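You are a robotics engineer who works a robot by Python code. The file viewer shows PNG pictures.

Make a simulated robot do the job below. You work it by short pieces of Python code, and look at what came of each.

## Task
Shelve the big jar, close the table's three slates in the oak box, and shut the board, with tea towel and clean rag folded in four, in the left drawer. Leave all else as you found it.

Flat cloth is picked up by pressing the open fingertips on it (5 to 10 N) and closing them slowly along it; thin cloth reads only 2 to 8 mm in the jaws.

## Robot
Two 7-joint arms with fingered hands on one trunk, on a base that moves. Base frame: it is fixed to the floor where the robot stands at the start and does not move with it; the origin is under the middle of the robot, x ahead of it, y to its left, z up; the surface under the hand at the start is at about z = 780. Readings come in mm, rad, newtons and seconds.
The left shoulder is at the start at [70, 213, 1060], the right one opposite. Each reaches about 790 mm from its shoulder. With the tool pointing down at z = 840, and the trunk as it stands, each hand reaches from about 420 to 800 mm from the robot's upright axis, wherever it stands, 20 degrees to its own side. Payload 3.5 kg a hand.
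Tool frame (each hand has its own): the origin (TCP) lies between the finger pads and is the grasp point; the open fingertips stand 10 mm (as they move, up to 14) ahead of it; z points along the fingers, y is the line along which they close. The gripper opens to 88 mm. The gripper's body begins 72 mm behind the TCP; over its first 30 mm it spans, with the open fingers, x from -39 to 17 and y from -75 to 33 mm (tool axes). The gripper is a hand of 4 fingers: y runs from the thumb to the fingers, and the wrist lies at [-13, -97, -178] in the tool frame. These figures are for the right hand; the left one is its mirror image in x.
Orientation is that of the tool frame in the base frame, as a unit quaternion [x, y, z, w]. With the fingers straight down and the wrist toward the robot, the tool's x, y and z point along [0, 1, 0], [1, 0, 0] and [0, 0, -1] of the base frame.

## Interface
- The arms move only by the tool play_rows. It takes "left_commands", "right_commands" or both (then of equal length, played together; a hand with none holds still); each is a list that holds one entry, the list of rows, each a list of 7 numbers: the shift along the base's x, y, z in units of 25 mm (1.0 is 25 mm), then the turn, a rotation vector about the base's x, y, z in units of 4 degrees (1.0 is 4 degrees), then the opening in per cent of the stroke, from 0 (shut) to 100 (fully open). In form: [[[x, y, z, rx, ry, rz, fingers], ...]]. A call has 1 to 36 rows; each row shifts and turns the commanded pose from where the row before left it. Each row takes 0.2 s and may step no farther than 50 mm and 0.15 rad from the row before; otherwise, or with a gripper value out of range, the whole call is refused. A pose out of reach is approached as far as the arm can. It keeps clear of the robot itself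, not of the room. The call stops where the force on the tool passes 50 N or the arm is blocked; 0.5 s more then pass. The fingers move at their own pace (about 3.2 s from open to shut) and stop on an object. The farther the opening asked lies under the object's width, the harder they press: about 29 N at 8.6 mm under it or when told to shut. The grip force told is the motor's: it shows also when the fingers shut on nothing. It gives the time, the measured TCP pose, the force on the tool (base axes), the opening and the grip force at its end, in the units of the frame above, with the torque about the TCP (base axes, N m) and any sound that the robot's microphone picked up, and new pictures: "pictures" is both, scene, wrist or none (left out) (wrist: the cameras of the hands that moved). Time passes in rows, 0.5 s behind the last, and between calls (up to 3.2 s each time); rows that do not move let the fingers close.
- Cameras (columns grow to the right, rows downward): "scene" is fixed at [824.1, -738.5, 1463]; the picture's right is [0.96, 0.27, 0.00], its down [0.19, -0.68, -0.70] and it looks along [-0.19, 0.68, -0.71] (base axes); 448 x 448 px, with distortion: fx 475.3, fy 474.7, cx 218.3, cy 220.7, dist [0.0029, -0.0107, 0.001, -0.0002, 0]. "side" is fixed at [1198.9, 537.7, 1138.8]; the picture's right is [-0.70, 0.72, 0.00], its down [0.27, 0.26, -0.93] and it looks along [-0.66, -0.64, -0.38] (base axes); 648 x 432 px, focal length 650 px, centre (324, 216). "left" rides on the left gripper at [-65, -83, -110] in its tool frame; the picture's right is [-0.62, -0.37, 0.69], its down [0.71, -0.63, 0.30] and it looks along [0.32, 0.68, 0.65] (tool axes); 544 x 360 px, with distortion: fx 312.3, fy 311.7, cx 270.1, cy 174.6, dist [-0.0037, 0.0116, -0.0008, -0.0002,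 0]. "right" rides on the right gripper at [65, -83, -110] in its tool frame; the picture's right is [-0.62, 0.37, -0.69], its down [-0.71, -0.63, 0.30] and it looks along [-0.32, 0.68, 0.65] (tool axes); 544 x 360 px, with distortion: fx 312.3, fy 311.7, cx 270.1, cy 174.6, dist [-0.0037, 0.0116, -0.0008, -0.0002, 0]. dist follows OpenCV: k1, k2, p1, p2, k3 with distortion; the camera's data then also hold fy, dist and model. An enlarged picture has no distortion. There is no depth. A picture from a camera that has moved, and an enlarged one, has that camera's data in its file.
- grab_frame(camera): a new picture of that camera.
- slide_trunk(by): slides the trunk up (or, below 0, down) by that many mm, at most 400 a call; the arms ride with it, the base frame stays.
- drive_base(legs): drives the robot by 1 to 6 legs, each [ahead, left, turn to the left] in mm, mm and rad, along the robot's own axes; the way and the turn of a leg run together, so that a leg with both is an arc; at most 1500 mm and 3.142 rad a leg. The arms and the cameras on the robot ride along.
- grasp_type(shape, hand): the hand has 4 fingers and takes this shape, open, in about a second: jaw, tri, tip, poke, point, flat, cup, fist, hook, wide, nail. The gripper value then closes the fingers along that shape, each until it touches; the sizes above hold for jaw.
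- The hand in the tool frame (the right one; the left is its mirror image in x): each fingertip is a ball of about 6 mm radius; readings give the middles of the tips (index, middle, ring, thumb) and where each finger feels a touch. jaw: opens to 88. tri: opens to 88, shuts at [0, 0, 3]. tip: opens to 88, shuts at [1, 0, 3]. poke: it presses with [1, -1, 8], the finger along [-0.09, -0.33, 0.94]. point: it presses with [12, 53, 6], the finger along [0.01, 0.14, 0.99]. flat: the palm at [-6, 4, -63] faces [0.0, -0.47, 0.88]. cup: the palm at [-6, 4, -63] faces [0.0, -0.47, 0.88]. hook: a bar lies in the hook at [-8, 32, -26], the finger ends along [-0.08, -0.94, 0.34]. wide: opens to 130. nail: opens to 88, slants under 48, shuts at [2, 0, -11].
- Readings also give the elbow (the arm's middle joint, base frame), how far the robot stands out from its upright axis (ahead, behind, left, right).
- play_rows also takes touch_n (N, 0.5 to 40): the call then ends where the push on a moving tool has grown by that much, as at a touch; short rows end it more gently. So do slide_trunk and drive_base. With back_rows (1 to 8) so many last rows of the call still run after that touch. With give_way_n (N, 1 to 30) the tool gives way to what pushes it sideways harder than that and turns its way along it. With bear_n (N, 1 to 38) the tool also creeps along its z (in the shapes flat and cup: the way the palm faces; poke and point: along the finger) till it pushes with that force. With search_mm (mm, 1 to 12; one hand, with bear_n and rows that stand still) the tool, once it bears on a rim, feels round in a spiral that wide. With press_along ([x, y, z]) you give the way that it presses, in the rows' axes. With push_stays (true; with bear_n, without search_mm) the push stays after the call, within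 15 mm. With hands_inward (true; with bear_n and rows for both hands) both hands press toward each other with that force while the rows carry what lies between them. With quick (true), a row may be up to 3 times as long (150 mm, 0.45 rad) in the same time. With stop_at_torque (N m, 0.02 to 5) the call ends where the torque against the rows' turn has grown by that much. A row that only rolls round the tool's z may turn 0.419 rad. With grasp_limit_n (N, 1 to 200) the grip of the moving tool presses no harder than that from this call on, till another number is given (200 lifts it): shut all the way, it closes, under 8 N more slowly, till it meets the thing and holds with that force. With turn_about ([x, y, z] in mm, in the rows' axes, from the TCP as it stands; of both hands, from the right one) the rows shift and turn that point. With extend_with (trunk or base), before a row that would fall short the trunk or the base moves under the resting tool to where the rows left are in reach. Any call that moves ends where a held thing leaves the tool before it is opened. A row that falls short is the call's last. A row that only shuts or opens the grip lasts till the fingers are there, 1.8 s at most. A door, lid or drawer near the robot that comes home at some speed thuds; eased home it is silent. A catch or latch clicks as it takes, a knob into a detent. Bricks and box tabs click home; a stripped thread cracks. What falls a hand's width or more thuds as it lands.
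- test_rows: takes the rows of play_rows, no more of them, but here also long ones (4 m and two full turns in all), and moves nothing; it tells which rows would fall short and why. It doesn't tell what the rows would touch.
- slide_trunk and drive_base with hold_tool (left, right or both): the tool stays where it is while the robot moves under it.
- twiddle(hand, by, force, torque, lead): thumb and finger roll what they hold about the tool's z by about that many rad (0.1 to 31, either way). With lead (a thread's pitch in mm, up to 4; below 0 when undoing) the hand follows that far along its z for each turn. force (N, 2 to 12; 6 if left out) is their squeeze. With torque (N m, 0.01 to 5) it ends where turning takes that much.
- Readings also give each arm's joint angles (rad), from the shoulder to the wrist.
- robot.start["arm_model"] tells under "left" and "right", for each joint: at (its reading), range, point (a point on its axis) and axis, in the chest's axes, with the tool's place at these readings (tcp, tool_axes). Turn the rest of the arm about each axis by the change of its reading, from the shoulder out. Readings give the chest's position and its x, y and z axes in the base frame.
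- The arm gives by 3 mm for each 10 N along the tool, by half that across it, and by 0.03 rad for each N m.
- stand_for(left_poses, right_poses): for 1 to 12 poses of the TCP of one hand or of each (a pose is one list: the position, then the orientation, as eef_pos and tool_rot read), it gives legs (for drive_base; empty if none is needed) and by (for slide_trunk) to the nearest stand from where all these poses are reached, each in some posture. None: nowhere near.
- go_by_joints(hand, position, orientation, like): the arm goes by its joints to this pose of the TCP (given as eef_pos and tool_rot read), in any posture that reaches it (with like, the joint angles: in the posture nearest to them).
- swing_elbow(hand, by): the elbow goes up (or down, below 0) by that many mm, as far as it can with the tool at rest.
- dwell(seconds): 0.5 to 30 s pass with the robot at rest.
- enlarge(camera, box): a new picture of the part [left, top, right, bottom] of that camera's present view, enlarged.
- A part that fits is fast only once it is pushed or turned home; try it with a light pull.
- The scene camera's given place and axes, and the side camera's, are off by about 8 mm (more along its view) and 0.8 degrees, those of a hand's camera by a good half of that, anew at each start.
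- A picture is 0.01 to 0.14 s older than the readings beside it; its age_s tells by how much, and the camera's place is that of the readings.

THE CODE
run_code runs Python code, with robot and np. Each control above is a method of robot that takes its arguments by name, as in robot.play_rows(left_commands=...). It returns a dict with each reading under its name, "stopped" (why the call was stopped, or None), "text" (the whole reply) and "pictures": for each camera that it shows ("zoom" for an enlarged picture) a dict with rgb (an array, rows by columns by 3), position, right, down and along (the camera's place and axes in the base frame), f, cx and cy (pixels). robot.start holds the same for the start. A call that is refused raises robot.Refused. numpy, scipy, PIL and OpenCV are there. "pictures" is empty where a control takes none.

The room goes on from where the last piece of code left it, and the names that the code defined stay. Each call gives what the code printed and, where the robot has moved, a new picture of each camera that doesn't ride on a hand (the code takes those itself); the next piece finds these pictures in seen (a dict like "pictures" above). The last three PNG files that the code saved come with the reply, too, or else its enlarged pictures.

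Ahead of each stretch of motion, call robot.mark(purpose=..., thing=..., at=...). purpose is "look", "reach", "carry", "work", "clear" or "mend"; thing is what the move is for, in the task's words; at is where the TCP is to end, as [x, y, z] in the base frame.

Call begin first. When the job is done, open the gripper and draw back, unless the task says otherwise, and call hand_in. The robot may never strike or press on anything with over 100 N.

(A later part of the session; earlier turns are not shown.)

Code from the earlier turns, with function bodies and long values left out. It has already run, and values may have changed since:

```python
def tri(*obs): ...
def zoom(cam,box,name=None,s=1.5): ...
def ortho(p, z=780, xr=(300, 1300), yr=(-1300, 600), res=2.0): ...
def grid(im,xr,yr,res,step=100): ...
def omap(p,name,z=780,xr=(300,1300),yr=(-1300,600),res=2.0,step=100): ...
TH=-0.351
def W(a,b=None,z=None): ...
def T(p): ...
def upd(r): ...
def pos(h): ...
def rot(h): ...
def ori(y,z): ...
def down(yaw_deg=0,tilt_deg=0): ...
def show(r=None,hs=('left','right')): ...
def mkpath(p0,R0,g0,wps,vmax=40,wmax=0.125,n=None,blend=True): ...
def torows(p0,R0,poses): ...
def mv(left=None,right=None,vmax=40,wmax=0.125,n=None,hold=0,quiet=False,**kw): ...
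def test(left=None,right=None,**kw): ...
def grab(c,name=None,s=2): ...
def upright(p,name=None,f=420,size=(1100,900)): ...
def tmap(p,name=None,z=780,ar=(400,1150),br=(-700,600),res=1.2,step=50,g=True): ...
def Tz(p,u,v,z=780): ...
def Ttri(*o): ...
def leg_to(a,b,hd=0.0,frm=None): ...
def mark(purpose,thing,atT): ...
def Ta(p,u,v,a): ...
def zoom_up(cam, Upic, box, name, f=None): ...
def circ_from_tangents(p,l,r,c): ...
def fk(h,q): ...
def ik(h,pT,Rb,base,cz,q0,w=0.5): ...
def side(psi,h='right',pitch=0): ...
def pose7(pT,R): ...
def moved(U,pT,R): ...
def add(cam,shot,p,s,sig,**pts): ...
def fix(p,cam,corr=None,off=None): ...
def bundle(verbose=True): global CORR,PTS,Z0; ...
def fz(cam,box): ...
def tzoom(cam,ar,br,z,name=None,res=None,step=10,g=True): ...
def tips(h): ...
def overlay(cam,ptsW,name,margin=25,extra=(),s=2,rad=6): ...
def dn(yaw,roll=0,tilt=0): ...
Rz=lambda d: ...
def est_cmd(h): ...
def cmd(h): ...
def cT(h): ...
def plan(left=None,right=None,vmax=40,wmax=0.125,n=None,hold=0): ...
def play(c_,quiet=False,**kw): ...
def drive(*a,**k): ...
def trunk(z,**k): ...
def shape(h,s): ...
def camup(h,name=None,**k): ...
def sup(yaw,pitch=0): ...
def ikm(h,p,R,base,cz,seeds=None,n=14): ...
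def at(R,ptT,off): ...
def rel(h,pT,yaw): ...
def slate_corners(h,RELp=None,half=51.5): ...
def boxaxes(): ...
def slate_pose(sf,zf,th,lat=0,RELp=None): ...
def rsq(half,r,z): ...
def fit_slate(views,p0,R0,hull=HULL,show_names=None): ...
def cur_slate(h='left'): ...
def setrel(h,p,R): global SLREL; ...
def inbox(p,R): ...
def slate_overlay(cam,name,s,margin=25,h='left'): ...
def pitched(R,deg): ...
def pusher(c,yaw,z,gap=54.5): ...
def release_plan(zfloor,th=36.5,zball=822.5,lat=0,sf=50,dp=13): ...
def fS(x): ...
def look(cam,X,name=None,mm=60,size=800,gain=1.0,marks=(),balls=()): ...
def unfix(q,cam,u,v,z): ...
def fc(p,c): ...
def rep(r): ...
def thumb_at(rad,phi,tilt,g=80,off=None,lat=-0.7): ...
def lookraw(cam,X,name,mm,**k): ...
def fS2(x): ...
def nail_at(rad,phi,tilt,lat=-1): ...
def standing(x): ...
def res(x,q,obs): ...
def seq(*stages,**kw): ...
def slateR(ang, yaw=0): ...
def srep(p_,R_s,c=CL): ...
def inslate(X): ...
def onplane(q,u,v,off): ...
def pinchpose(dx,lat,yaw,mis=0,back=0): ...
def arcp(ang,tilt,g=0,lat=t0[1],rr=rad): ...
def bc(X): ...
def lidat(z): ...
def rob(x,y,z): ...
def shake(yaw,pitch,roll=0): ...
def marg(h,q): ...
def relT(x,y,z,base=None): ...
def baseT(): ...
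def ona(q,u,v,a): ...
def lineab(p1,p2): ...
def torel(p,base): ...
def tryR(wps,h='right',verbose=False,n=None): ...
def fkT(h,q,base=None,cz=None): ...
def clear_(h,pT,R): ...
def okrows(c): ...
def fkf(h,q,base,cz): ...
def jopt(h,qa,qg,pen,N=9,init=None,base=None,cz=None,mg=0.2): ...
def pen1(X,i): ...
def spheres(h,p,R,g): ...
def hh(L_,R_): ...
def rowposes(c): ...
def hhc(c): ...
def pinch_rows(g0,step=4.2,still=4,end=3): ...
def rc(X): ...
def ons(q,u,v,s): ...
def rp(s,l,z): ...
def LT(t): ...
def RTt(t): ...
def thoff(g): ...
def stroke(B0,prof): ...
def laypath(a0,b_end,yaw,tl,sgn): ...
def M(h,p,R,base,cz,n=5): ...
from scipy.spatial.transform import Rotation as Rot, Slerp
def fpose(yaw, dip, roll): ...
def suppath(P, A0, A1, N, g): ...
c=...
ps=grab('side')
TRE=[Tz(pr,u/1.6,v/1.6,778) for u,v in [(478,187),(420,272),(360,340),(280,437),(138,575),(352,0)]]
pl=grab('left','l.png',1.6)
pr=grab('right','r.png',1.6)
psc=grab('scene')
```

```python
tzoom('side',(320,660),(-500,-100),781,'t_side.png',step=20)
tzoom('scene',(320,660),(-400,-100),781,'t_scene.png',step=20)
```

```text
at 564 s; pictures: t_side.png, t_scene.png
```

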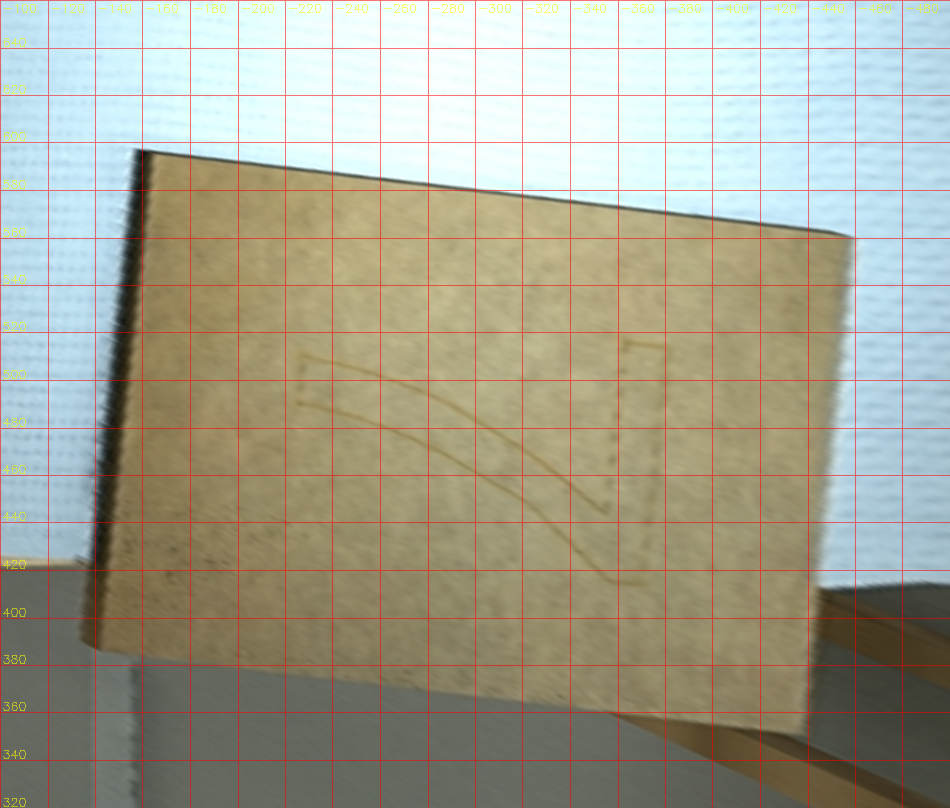

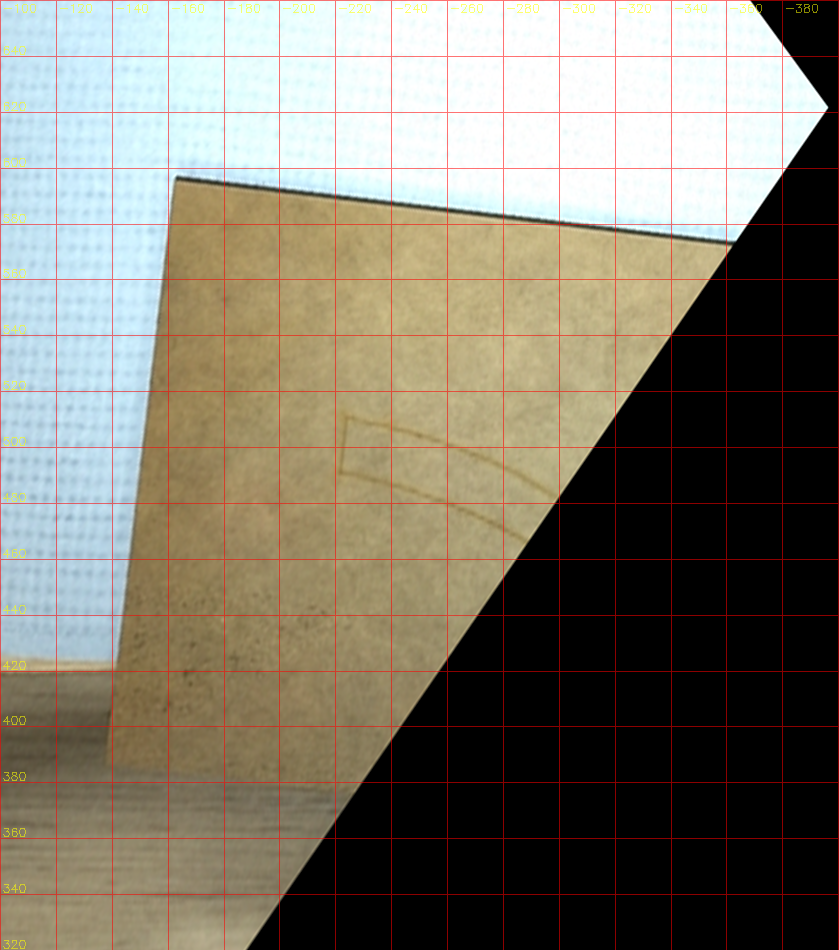

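```python
Rs=sup(-12,0)
r=mv(left=[(W(328,-272,815),Rs,45),(W(345,-277,785),Rs,45)],vmax=25)
print([T(t) for t in tips('left')])
qd=look('side',W(375,-280,783),'d.png',mm=170,balls=tips('left'))
qr=look('right',W(375,-285,783),'r.png',mm=170,balls=tips('left'))
ql=look('left',W(380,-285,783),'l.png',mm=140,balls=tips('left'))
```

```text
left joints allow a turn about the tool's z of: [1.571, -2.618]
left T [ 344.7 -277.7  785.5] y [ 0. -0. -1.] z [ 1.  -0.2  0. ] F [ 0.6  1.3 -0.5] w 39.6 g 0.0 elb [  95.    6. 1009.] q [1.1 0.3 1.3 1.5 0.1 1.  1.7]
t 565.3 base T [-223. -261.] hd -0.001 chest z 1158.0
[array([ 349.7, -274. ,  759.2]), array([ 345.9, -286.7,  759.5]), array([ 341. , -300.1,  759.6]), array([ 348.4, -278.6,  813. ])]
at 565 s; pictures: scene, side, d.png, r.png, l.png
```

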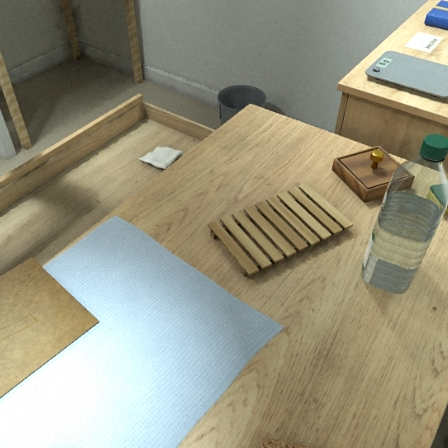

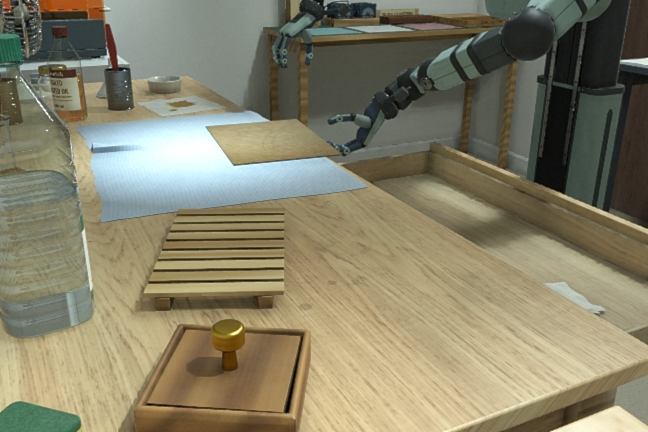

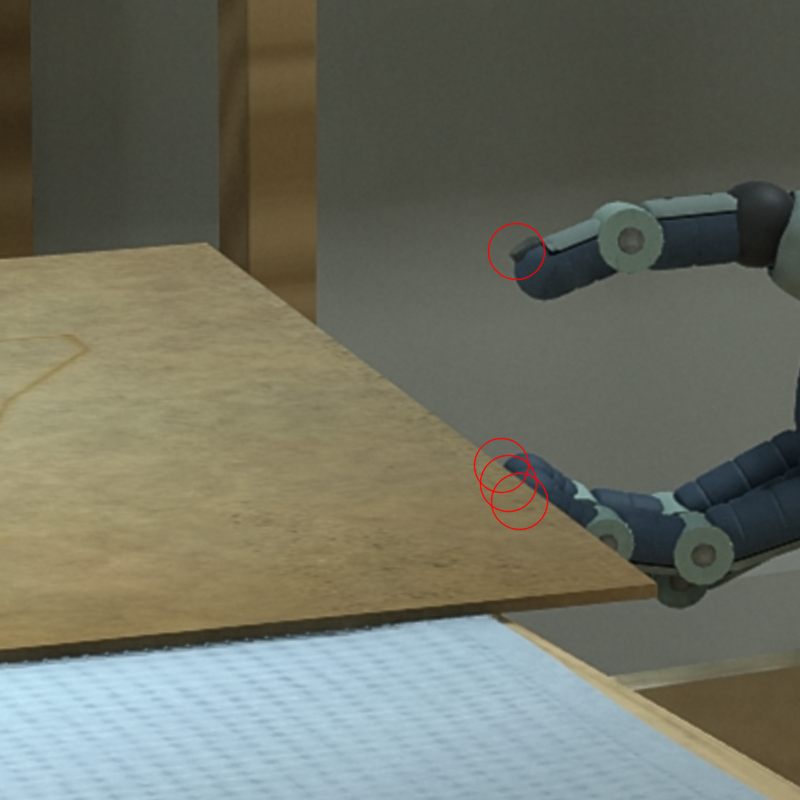

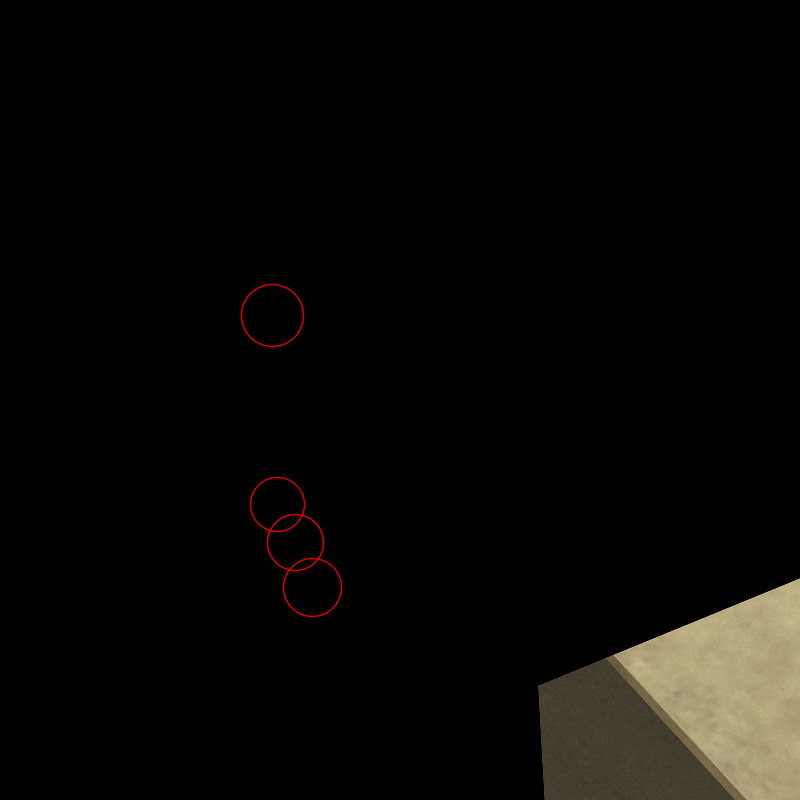

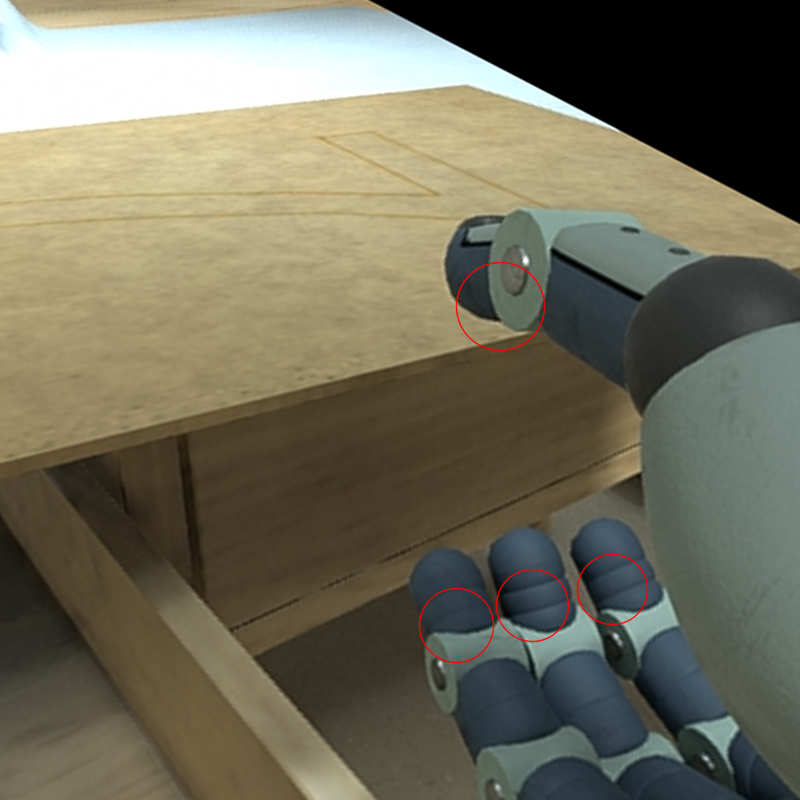

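```python
c=seq(dict(left=[(W(385,-278,784.3),Rs,40)],n=2),dict(left=[(W(400,-279,784.3),Rs,30)],n=2),dict(left=[(W(400,-279,784.3),Rs,0)],n=2))
r=play(c)
print([T(t) for t in tips('left')]); print([l for l in r['text'].split('\n') if 'touch' in l or 'torque' in l])
qd=look('side',W(385,-280,783),'d.png',mm=170)
ql=look('left',W(390,-285,783),'l.png',mm=140)
```

```text
left joints allow a turn about the tool's z of: [1.222, -2.094]
left T [ 399.7 -278.5  783.9] y [ 0.  0. -1.] z [ 1.  -0.2  0. ] F [ 0.6  1.5 -0.7] w 3.5 g 28.8 elb [ 100.  -16. 1011.] q [1.1 0.2 1.4 1.3 0.1 0.9 1.7]
t 568.7 base T [-223. -261.] hd -0.001 chest z 1158.0
[array([ 401.8, -274.2,  779.8]), array([ 401.2, -286.6,  780.4]), array([ 395.3, -301.7,  780. ]), array([ 401.4, -278.8,  791. ])]
['left_torque: [0.07, 0.0, -0.16]', 'left_touch: [[-4.5, 1.2, -0.1], [7.3, 0.9, 3.0], [22.5, 0.6, -0.4], [-0.6, -1.5, 1.1]]', 'right_torque: [0.07, 0.0, 0.04]']
at 569 s; pictures: scene, side, d.png, l.png
```

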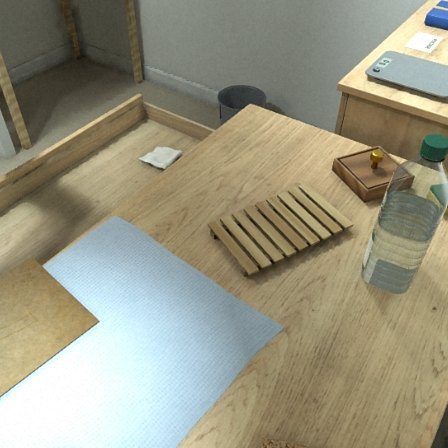

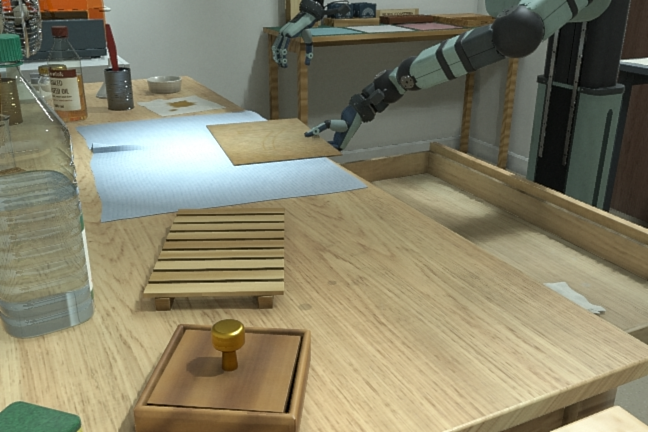

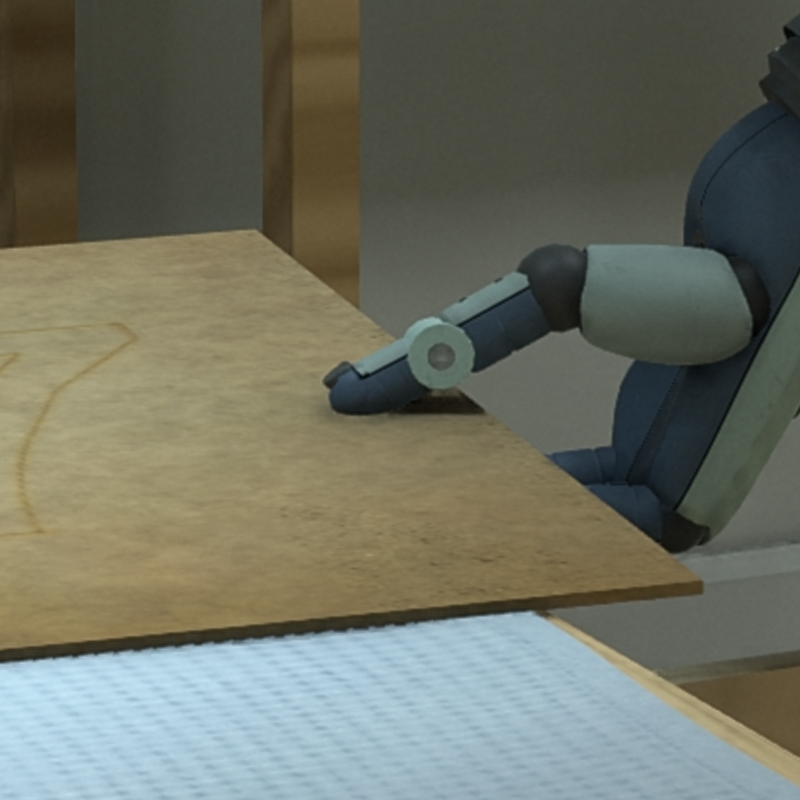

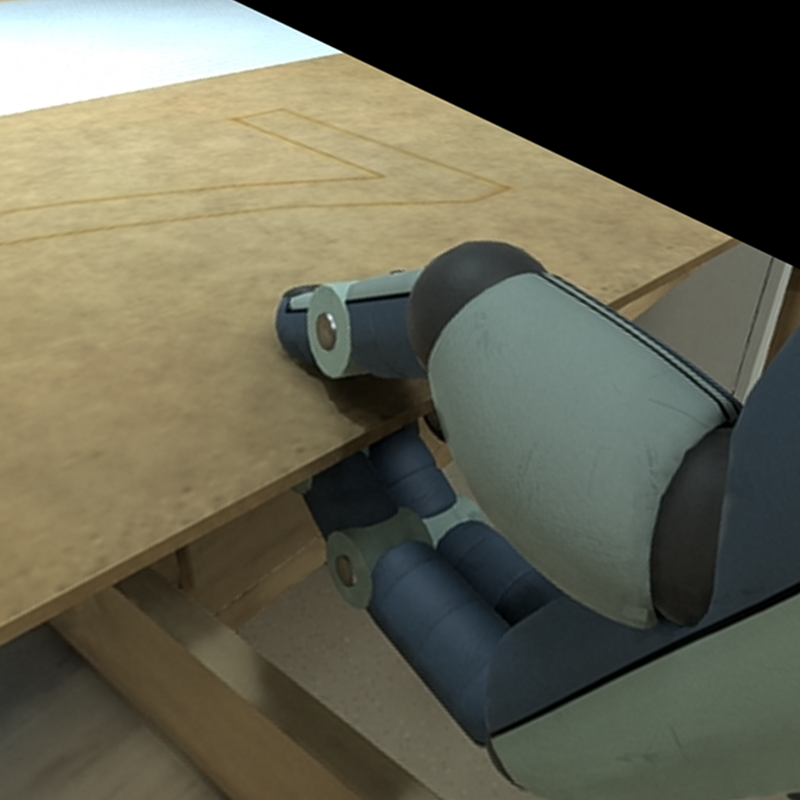

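```python
mark('carry','board: lift it and lay it in the left drawer',(310,-65,700))
r=mv(left=[(W(399,-278,800),sup(-12,-1),0),(W(396,-276,830),sup(-11,-4),0)],vmax=10)
print([l for l in r['text'].split('\n') if 'left_touch' in l or 'left_torque' in l])
qd=look('side',W(470,-290,810),'d.png',mm=340)
qs=look('scene',W(480,-230,810),'s.png',mm=340)
```

```text
left joints allow a turn about the tool's z of: [1.396, -2.443]
left T [ 395.7 -275.4  829.7] y [ 0.1 -0.  -1. ] z [ 1.  -0.2  0.1] F [ 0.7  1.4 -1.9] w 3.1 g 29.9 elb [ 106.    2. 1026.] q [1.1 0.3 1.4 1.4 0.1 1.  1.7]
t 570.3 base T [-223. -261.] hd -0.001 chest z 1158.0
['left_torque: [0.03, 0.14, -0.18]', 'left_touch: [[-6.4, 2.2, 2.1], [6.2, 0.3, 5.4], [21.5, -2.6, 0.2], [-1.8, -3.5, -0.1]]']
at 570 s; pictures: scene, side, d.png, s.png
```

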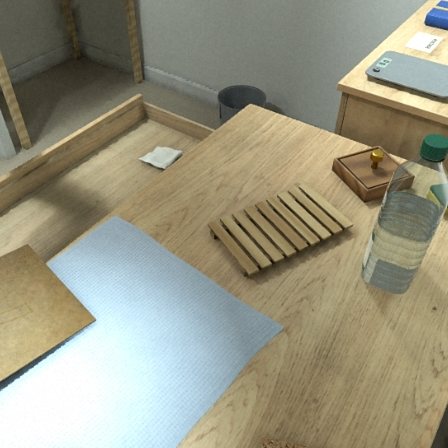

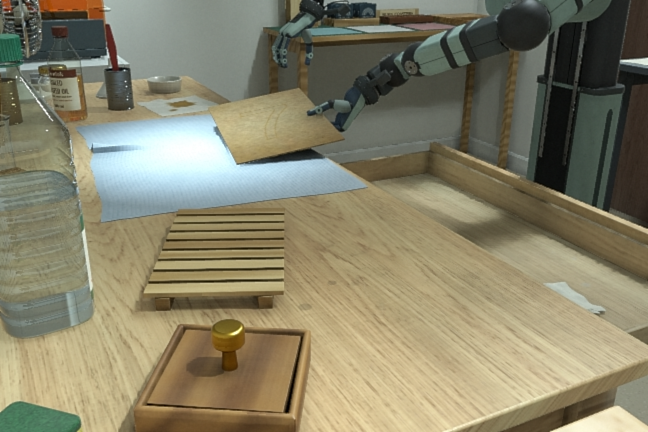

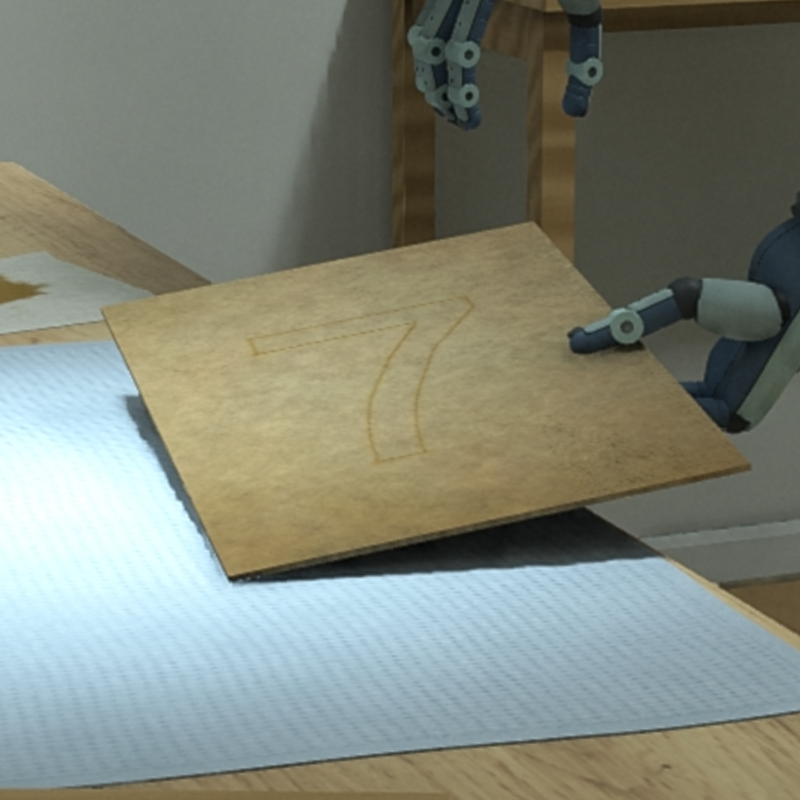

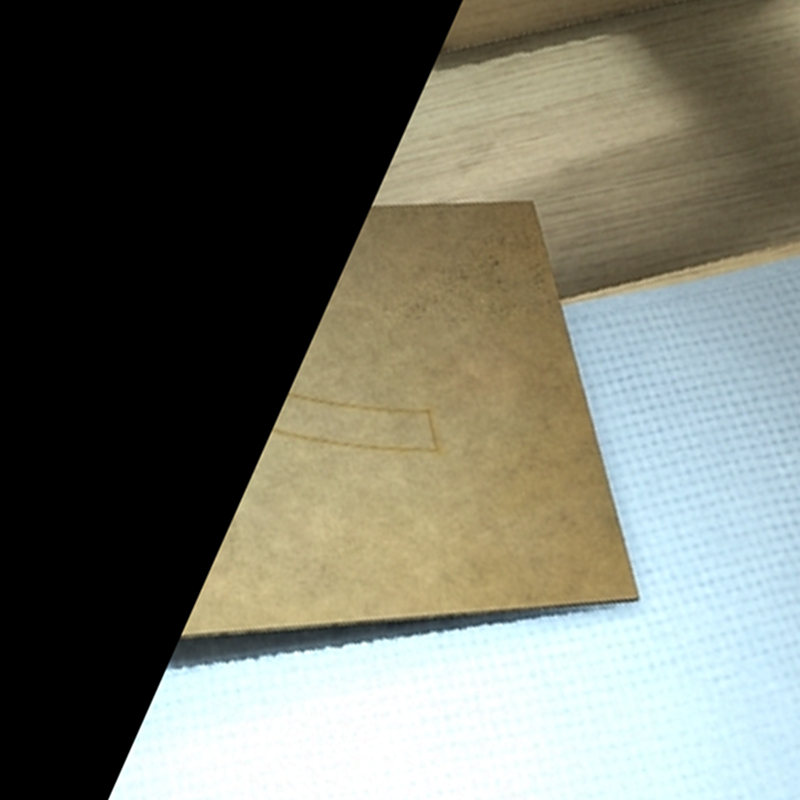

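```python
def supr(yaw,pitch,roll): return sup(yaw,pitch)*Rot.from_rotvec([0,0,np.radians(roll)])
print('x axis z for roll -5:',supr(-10,-12,-5).apply([1,0,0]))
Rc_=supr(-9,-12,5) if supr(-10,-12,5).apply([1,0,0])[2]<supr(-10,-12,-5).apply([1,0,0])[2] else supr(-9,-12,-5)
r=mv(left=[(W(385,-268,862),Rc_,0)],n=4)
print([l for l in r['text'].split('\n') if 'left_touch' in l or 'left_torque' in l])
qd=look('side',W(470,-285,840),'d.png',mm=340)
qs=look('scene',W(480,-220,840),'s.png',mm=340)
ql=look('left',W(480,-250,840),'l.png',mm=400)
```

```text
x axis z for roll -5: [-0.5 -0.9  0.1]
left joints allow a turn about the tool's z of: [1.571, -2.618]
left T [ 384.9 -266.9  861.6] y [ 0.2  0.1 -1. ] z [ 1.  -0.1  0.2] F [ 0.8  1.4 -2. ] w 2.9 g 28.9 elb [ 115.   -1. 1048.] q [ 1.2  0.2  1.2  1.5 -0.1  1.2  1.7]
t 571.6 base T [-223. -261.] hd -0.001 chest z 1158.0
['left_torque: [0.07, 0.09, -0.16]', 'left_touch: [[-6.2, 2.2, 1.3], [8.9, 0.0, 3.7], [21.2, -2.6, -0.3], [-1.0, -3.6, 0.1]]']
at 572 s; pictures: scene, side, d.png, s.png, l.png
```

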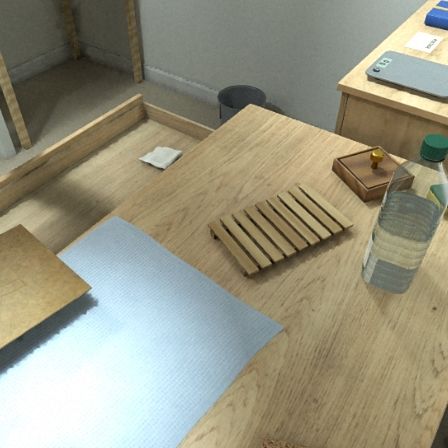

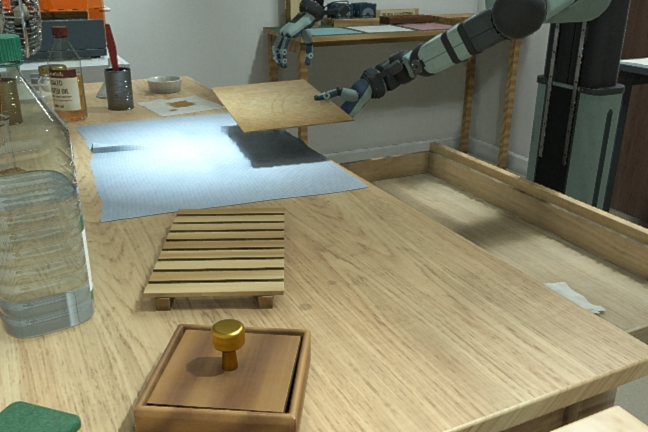

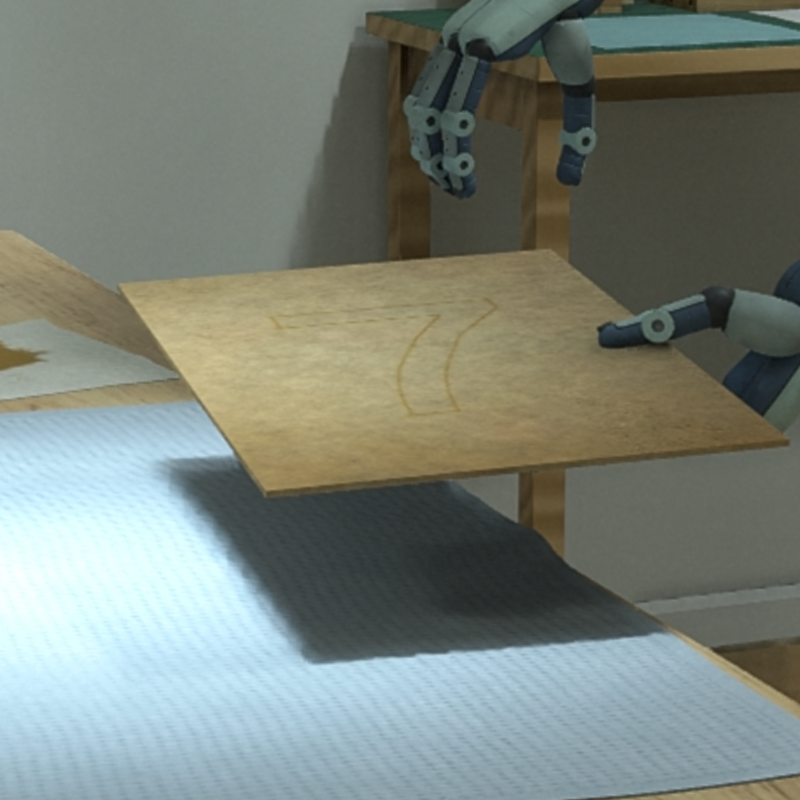

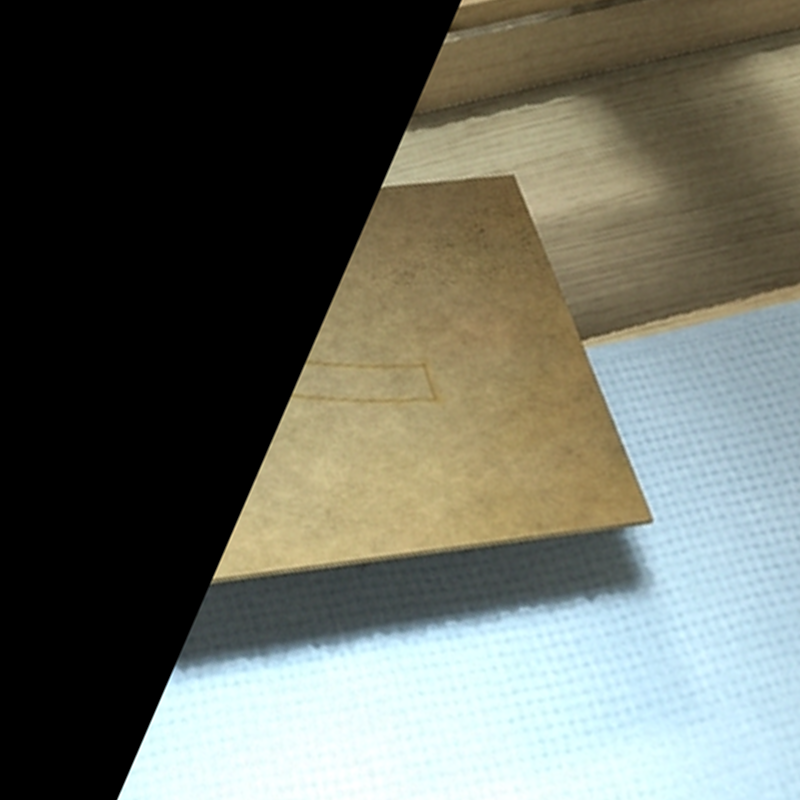

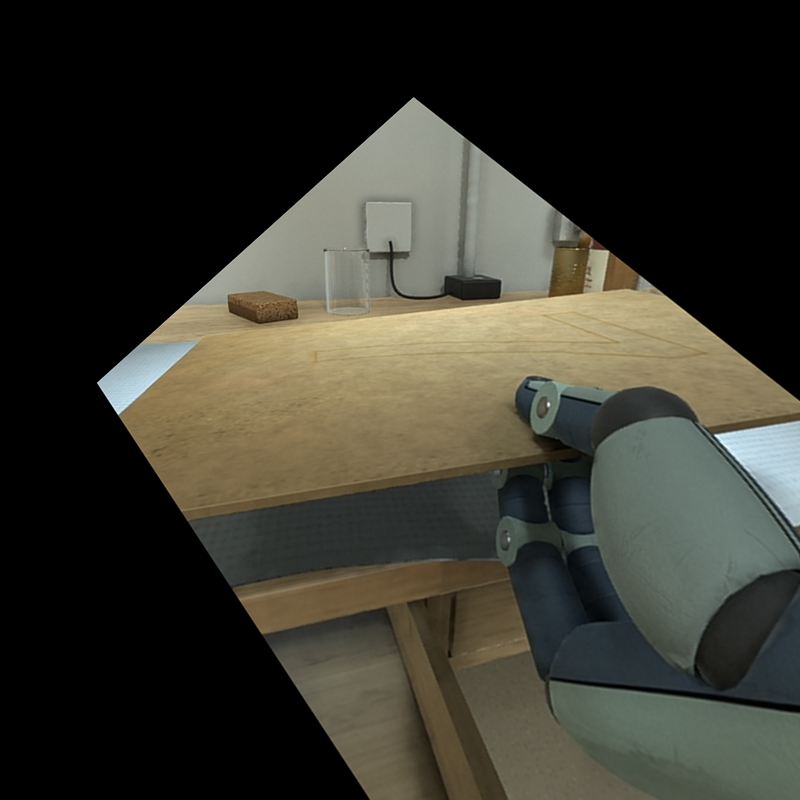

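```python
from scipy.optimize import least_squares
def projq(q,XT):
    X=W(XT)-np.array(q['position']); 
    return np.array([q['cx']+q['f']*X@np.array(q['right'])/(X@np.array(q['along'])),q['cy']+q['f']*X@np.array(q['down'])/(X@np.array(q['along']))])
print(projq(qd,np.array([470,-285,840.])))
BC=np.array([[-105,148.5,0],[105,148.5,0],[105,-148.5,0],[-105,-148.5,0.]]) # NL,FL,FR,NR
def fitboard(obs,x0):
    def f(x):
        P=Rot.from_rotvec(x[3:]).apply(BC)+x[:3]
        return np.concatenate([projq(q,P[i])-uv for q,i,uv in obs])
    s=least_squares(f,x0); x=s.x
    return x,Rot.from_rotvec(x[3:]).apply(BC)+x[:3],np.abs(s.fun).max()
x,P,e=fitboard([(qd,0,(789,440)),(qd,1,(266,493)),(qd,2,(119,285)),(qd,3,(549,250)),(qs,0,(515,175)),(qs,1,(652,519))],[460,-280,850,0,0,0])
print(x[:3],np.degrees(x[3:]),e); print(P)
pt=pos('left'); Rt=rot('left')
BH=np.array([Rt.inv().apply(W(p)-pt) for p in P]); print(BH)
```

```text
[400. 400.]
[ 458.8 -283.4  858.5] [-4.6  2.  -5.9] 2.185460195714086
[[ 369.4 -125.3  849.5]
 [ 578.2 -147.   843.2]
 [ 548.2 -441.5  867.4]
 [ 339.5 -419.8  873.7]]
[[-136.7   16.1  -38.8]
 [-142.9   66.3  165. ]
 [ 149.7   20.2  185.4]
 [ 156.   -30.   -18.5]]
at 572 s; pictures: none, as the robot has not moved
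```

```python
RTB=Rot.from_euler('z',TH)   # table->base rotation
RBb=RTB*Rot.from_rotvec(x[3:])      # board orientation in base
RBH=Rt.inv()*RBb
def hb(pitch,roll=0,yaw=0): return RTB*Rot.from_euler('ZYX',[yaw,pitch,roll],degrees=True)*RBH.inv()
def simrows(c,h='left'):
    p,R=cmd(h); out=[]
    for row in c[h+'_commands'][0]:
        p=p+np.array(row[:3])*25; R=Rot.from_rotvec(np.radians(4*np.array(row[3:6])))*R
        out.append((p.copy(),R))
    return out
wps=[(W(300,-170,850),hb(2,-3,-3),0),(W(222,-75,828),hb(6,-1,0),0),(W(216,-62,790),hb(14,0,0),0),(W(232,-62,760),hb(16,0,0),0),(W(275,-62,738),hb(15,0,0),0)]
c=plan(left=wps,vmax=30)
print(okrows(c))
for p,R in simrows(c):
    Q=np.array([T(p+R.apply(b)) for b in BH]); print(T(p),'FL',Q[1],'FR',Q[2],'NL',Q[0],'NR',Q[3])
print(T(W(0,0,0)+100*hb(15).apply([0,0,1]))-T(W(0,0,0)))
```

```text
(True, 'every row is in reach')
[ 375.5 -257.1  860.7] FL [ 568.4 -136.5  842.9] FR [ 539.4 -431.2  866.1] NL [ 359.6 -115.4  849. ] NR [ 330.5 -410.1  872.2]
[ 356.5 -235.2  858. ] FL [ 548.  -112.2  840.8] FR [ 522.5 -407.4  862.2] NL [338.9 -93.7 847.3] NR [ 313.4 -388.8  868.6]
[ 337.6 -213.3  855.3] FL [527.5 -88.  838.8] FR [ 505.5 -383.5  858.2] NL [318.2 -72.  845.5] NR [ 296.3 -367.5  864.9]
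[ 318.6 -191.4  852.6] FL [507.  -63.7 836.8] FR [ 488.6 -359.6  854.2] NL [297.6 -50.3 843.8] NR [ 279.1 -346.2  861.3]
[ 299.6 -169.6  849.9] FL [486.5 -39.5 834.7] FR [ 471.6 -335.7  850.2] NL [276.9 -28.6 842.1] NR [ 262.  -324.8  857.5]
[ 281.5 -147.4  844.8] FL [466.6 -15.1 827.7] FR [ 455.3 -311.6  840.8] NL [257.   -6.7 838.5] NR [ 245.8 -303.2  851.7]
[ 263.3 -125.3  839.6] FL [446.6   9.3 820.7] FR [ 439.  -287.4  831.5] NL [237.1  15.2 835. ] NR [ 229.5 -281.5  845.8]
[ 245.1 -103.2  834.5] FL [426.5  33.7 813.8] FR [ 422.5 -263.1  822.2] NL [217.3  37.  831.5] NR [ 213.3 -259.8  839.9]
[227.  -81.1 829.4] FL [406.4  58.1 807. ] FR [ 406.  -238.8  812.9] NL [197.4  58.9 828. ] NR [ 197.  -238.1  833.9]
[218.9 -68.2 808.2] FL [395.9  71.6 773.7] FR [ 396.2 -225.4  776.2] NL [189.2  71.6 810.7] NR [ 189.5 -225.4  813.2]
[220.5 -62.  781.5] FL [394.6  77.9 734.7] FR [ 394.6 -219.1  734.7] NL [191.3  77.9 787.5] NR [ 191.3 -219.1  787.5]
[236.2 -62.  757.9] FL [409.1  77.9 706.9] FR [ 409.1 -219.1  706.9] NL [207.1  77.9 764.5] NR [ 207.1 -219.1  764.5]
[262.1 -62.  744.6] FL [435.5  77.9 695.5] FR [ 435.5 -219.1  695.5] NL [233.   77.9 750.9] NR [ 233.  -219.1  750.9]
[275. -62. 738.] FL [448.7  77.9 689.8] FR [ 448.7 -219.1  689.8] NL [245.9  77.9 744.2] NR [ 245.9 -219.1  744.2]
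[99.7 -6.8 -2.9]
at 572 s; pictures: scene, side
```

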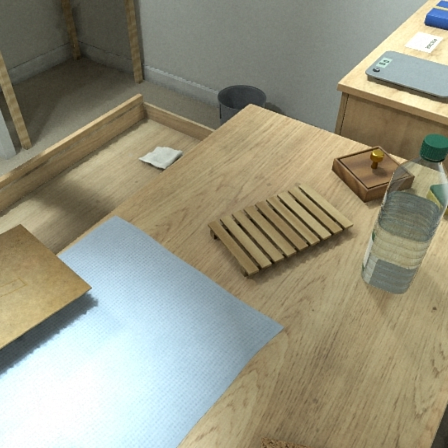

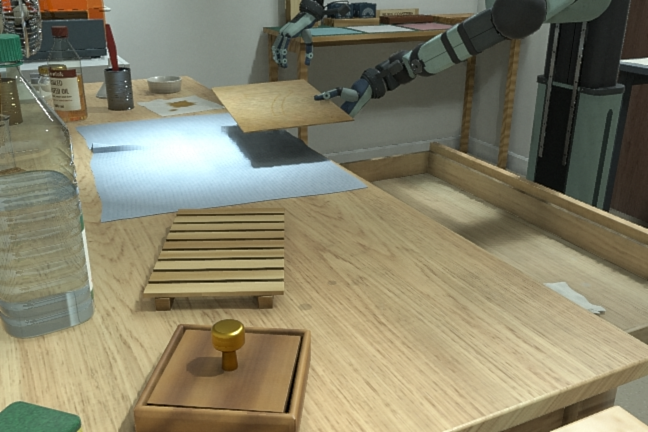

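```python
r=play(c)
print([l for l in r['text'].split('\n') if 'left_touch' in l or 'left_torque' in l])
Q=np.array([T(pos('left')+rot('left').apply(b)) for b in BH])
qd=look('side',W(300,-70,730),'d.png',mm=380,marks=[W(p) for p in Q])
qs=look('scene',W(300,-40,730),'s.png',mm=380,marks=[W(p) for p in Q])
grab('left','l.png',1.6)
```

```text
left joints allow a turn about the tool's z of: [0.349, -1.745]
left T [274.7 -62.3 738.3] y [-0.   0.1 -1. ] z [ 1.  -0.1 -0. ] F [ 0.7  1.3 -1.9] w 3.5 g 28.8 elb [ 106.   74. 1089.] q [ 1.4  0.5  0.5  1.8 -0.3  1.2  2.1]
t 575.4 base T [-223. -261.] hd -0.001 chest z 1158.8
['left_torque: [0.03, 0.15, -0.15]', 'left_touch: [[-6.3, 0.8, 1.6], [4.9, 0.0, 6.1], [22.0, -4.4, 0.6], [-1.3, -2.6, 0.3]]']
at 575 s; pictures: scene, side, d.png, s.png, l.png
```

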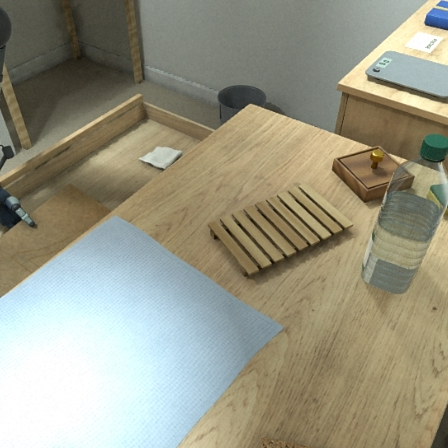

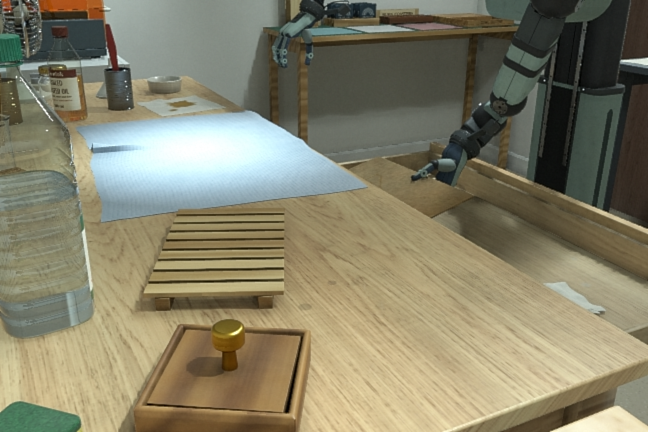

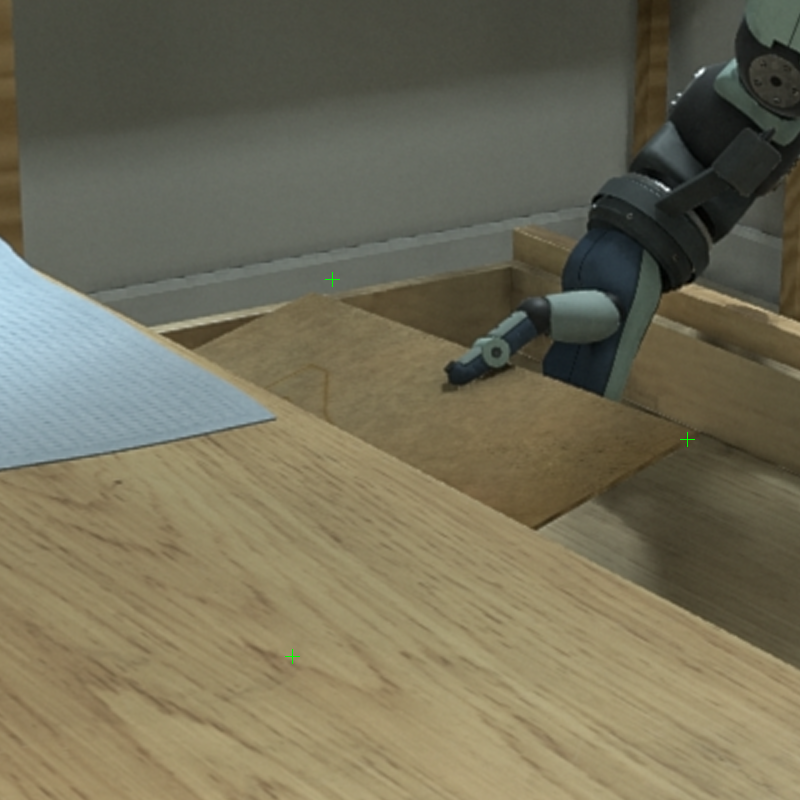

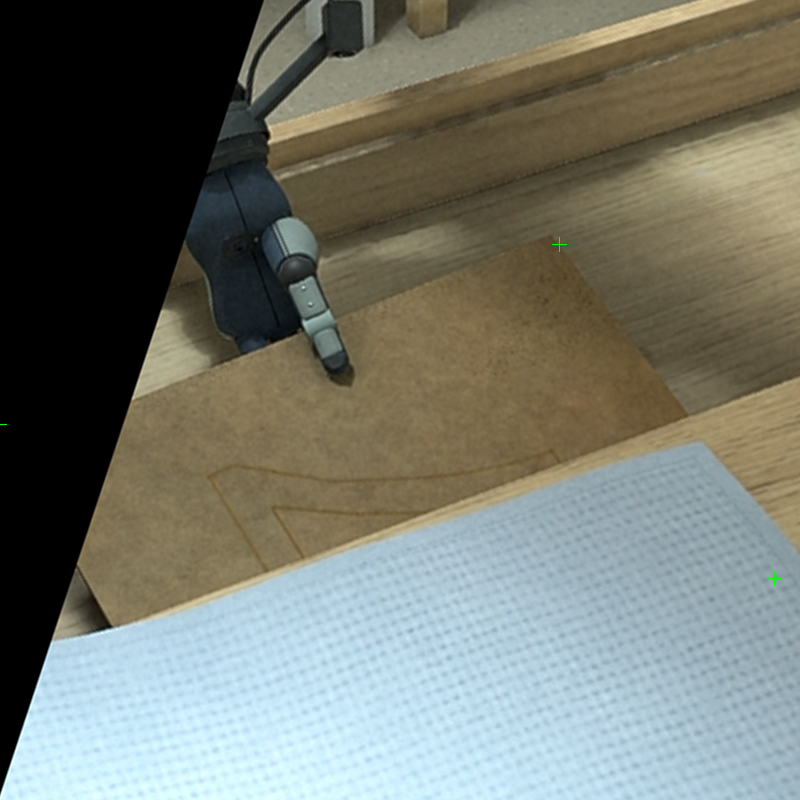

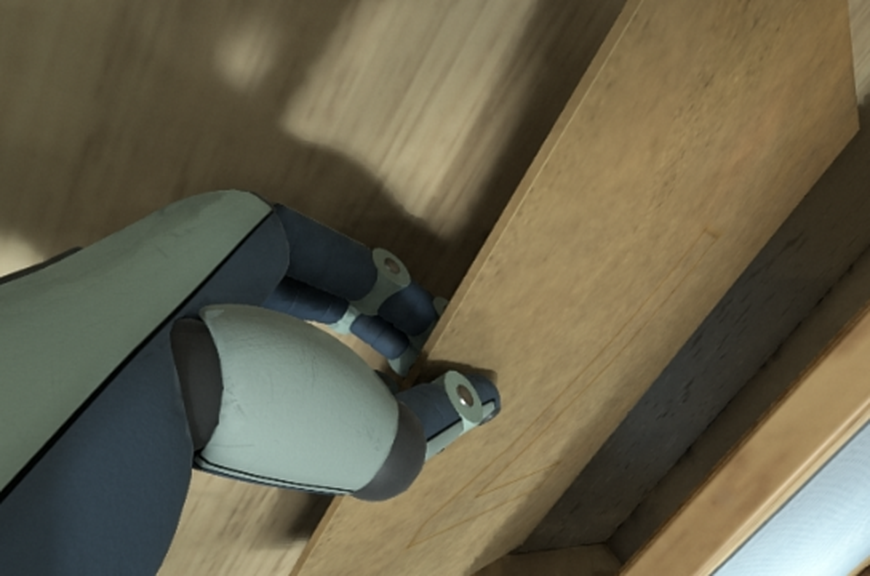

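```python
pl=grab('left')
for z in (672,676,680):
    print(z,[Tz(pl,u/1.6,v/1.6,z) for u,v in [(608,542),(740,395),(868,248),(515,552),(858,127)]])
```

```text
672 [array([ 684.1, -260. ,  672. ]), array([689.9, -64.1, 672. ]), array([685.5,  94.7, 672. ]), array([ 535.7, -258.4,  672. ]), array([531.6, 128.1, 672. ])]
676 [array([ 671.4, -253.6,  676. ]), array([677. , -62.5, 676. ]), array([672.7,  92.3, 676. ]), array([ 526.6, -252.1,  676. ]), array([522.6, 124.9, 676. ])]
680 [array([ 658.6, -247.2,  680. ]), array([664.1, -61. , 680. ]), array([659.9,  89.9, 680. ]), array([ 517.6, -245.7,  680. ]), array([513.7, 121.7, 680. ])]
at 575 s; pictures: none, as the robot has not moved
```

```python
FLo=679.5
c1=plan(left=[(W(330,-62,FLo+50),hb(13.5),0),(W(335,-62,FLo+42),hb(15.5),0)],vmax=14)
def relpath(yaw,pmax):
    prof=[(335,41,4,9,15),(335,40,6,8,15),(335,36,12,6,15),(335,32,20,4,15),(335,28,27,2,15),(335,25,34,1,15),(335,23,41,0,20),(334,23,48,0,29),(333,23,55,0,38),(331,24,62,0,48),(328,25,pmax,0,60),(320,26,pmax,0,60),(305,30,pmax,0,60)]
    return [dict(left=[(W(a,-62,FLo+h),supr(yaw,p,ro),g)],n=1) for a,h,p,ro,g in prof]
print((supr(-4,2,10)*hb(15.5).inv()).magnitude()*57.3,(supr(-4,2,-10)*hb(15.5).inv()).magnitude()*57.3)
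for yaw in (-4,):
    c=seq(dict(left=[(W(330,-62,FLo+50),hb(13.5),0),(W(335,-62,FLo+42),hb(15.5),0)],vmax=14),*relpath(yaw,69))
    print(len(c['left_commands'][0]),okrows(c))
print([M('left',(330,-62,704),sup(y,69),(-223,-261,0),1158,n=8) for y in (-4,-25,15)])
```

```text
1.20612143961084 18.805584332260143
19 (True, 'every row is in reach')
[(0.36, 0.0), (0.33, 0.0), (0.39, 0.0)]
at 575 s; pictures: scene, side
```

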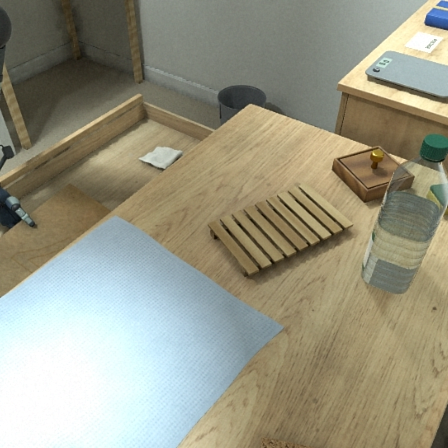

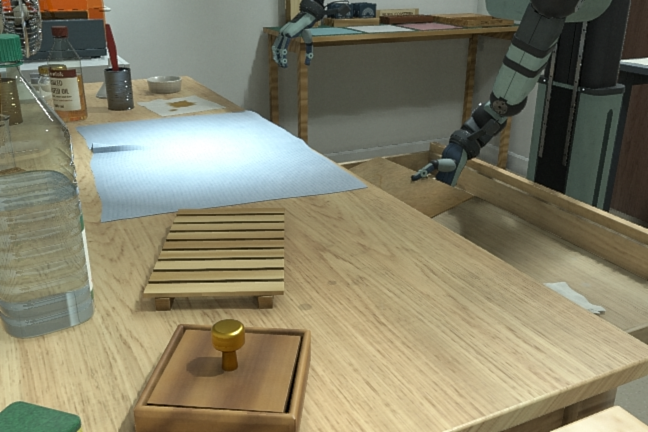

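```python
r=mv(left=[(W(330,-62,FLo+52),hb(14),0),(W(335,-62,FLo+46),hb(16),0)],vmax=16)
print([l for l in r['text'].split('\n') if 'left_touch' in l or 'left_torque' in l])
prof=[(335,46,4,8,15),(335,45,5,5,15),(335,43,7,3,15),(335,39,13,2,15),(335,34,20,1,15),(335,30,27,0,15),(335,26,34,0,15),(335,24,41,0,20)]
c=seq(*[dict(left=[(W(a,-62,FLo+h),supr(-4,p,ro),g)],n=1) for a,h,p,ro,g in prof])
r=play(c,touch_n=8)
print([l for l in r['text'].split('\n') if 'left_touch' in l or 'left_torque' in l])
qd=look('side',W(310,-60,715),'d.png',mm=200)
qs=look('scene',W(310,-20,700),'s.png',mm=300)
ql=look('left',W(335,-62,700),'l.png',mm=150)
```

```text
left joints allow a turn about the tool's z of: [0.873, -1.571]
left T [334.3 -62.3 725.6] y [-0.   0.1 -1. ] z [ 1.  -0.1 -0. ] F [ 0.9  1.2 -2. ] w 3.5 g 28.9 elb [ 101.   75. 1075.] q [ 1.3  0.5  0.7  1.6 -0.1  1.   2.1]
t 577.0 base T [-223. -261.] hd -0.001 chest z 1158.8
['left_torque: [0.04, 0.15, -0.12]', 'left_touch: [[-6.5, 1.4, 2.3], [2.3, 1.5, 7.3], [21.0, -3.8, 0.1], [-1.3, -3.4, 0.2]]']
left joints allow a turn about the tool's z of: [4.014, -2.094]
left T [335.3 -62.5 703.9] y [-0.7  0.1 -0.8] z [ 0.8 -0.1 -0.7] F [ 1.   0.9 -1.2] w 17.1 g 0.1 elb [ 118.   54. 1103.] q [1.4 0.4 1.  1.3 0.8 0.1 2.4]
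t 579.1 base T [-223. -261.] hd -0.001 chest z 1158.8
['left_torque: [-0.04, 0.15, -0.05]', 'left_touch: [[-6.3, 20.1, -18.3], -, -, -]']
at 579 s; pictures: scene, side, d.png, s.png, l.png
```

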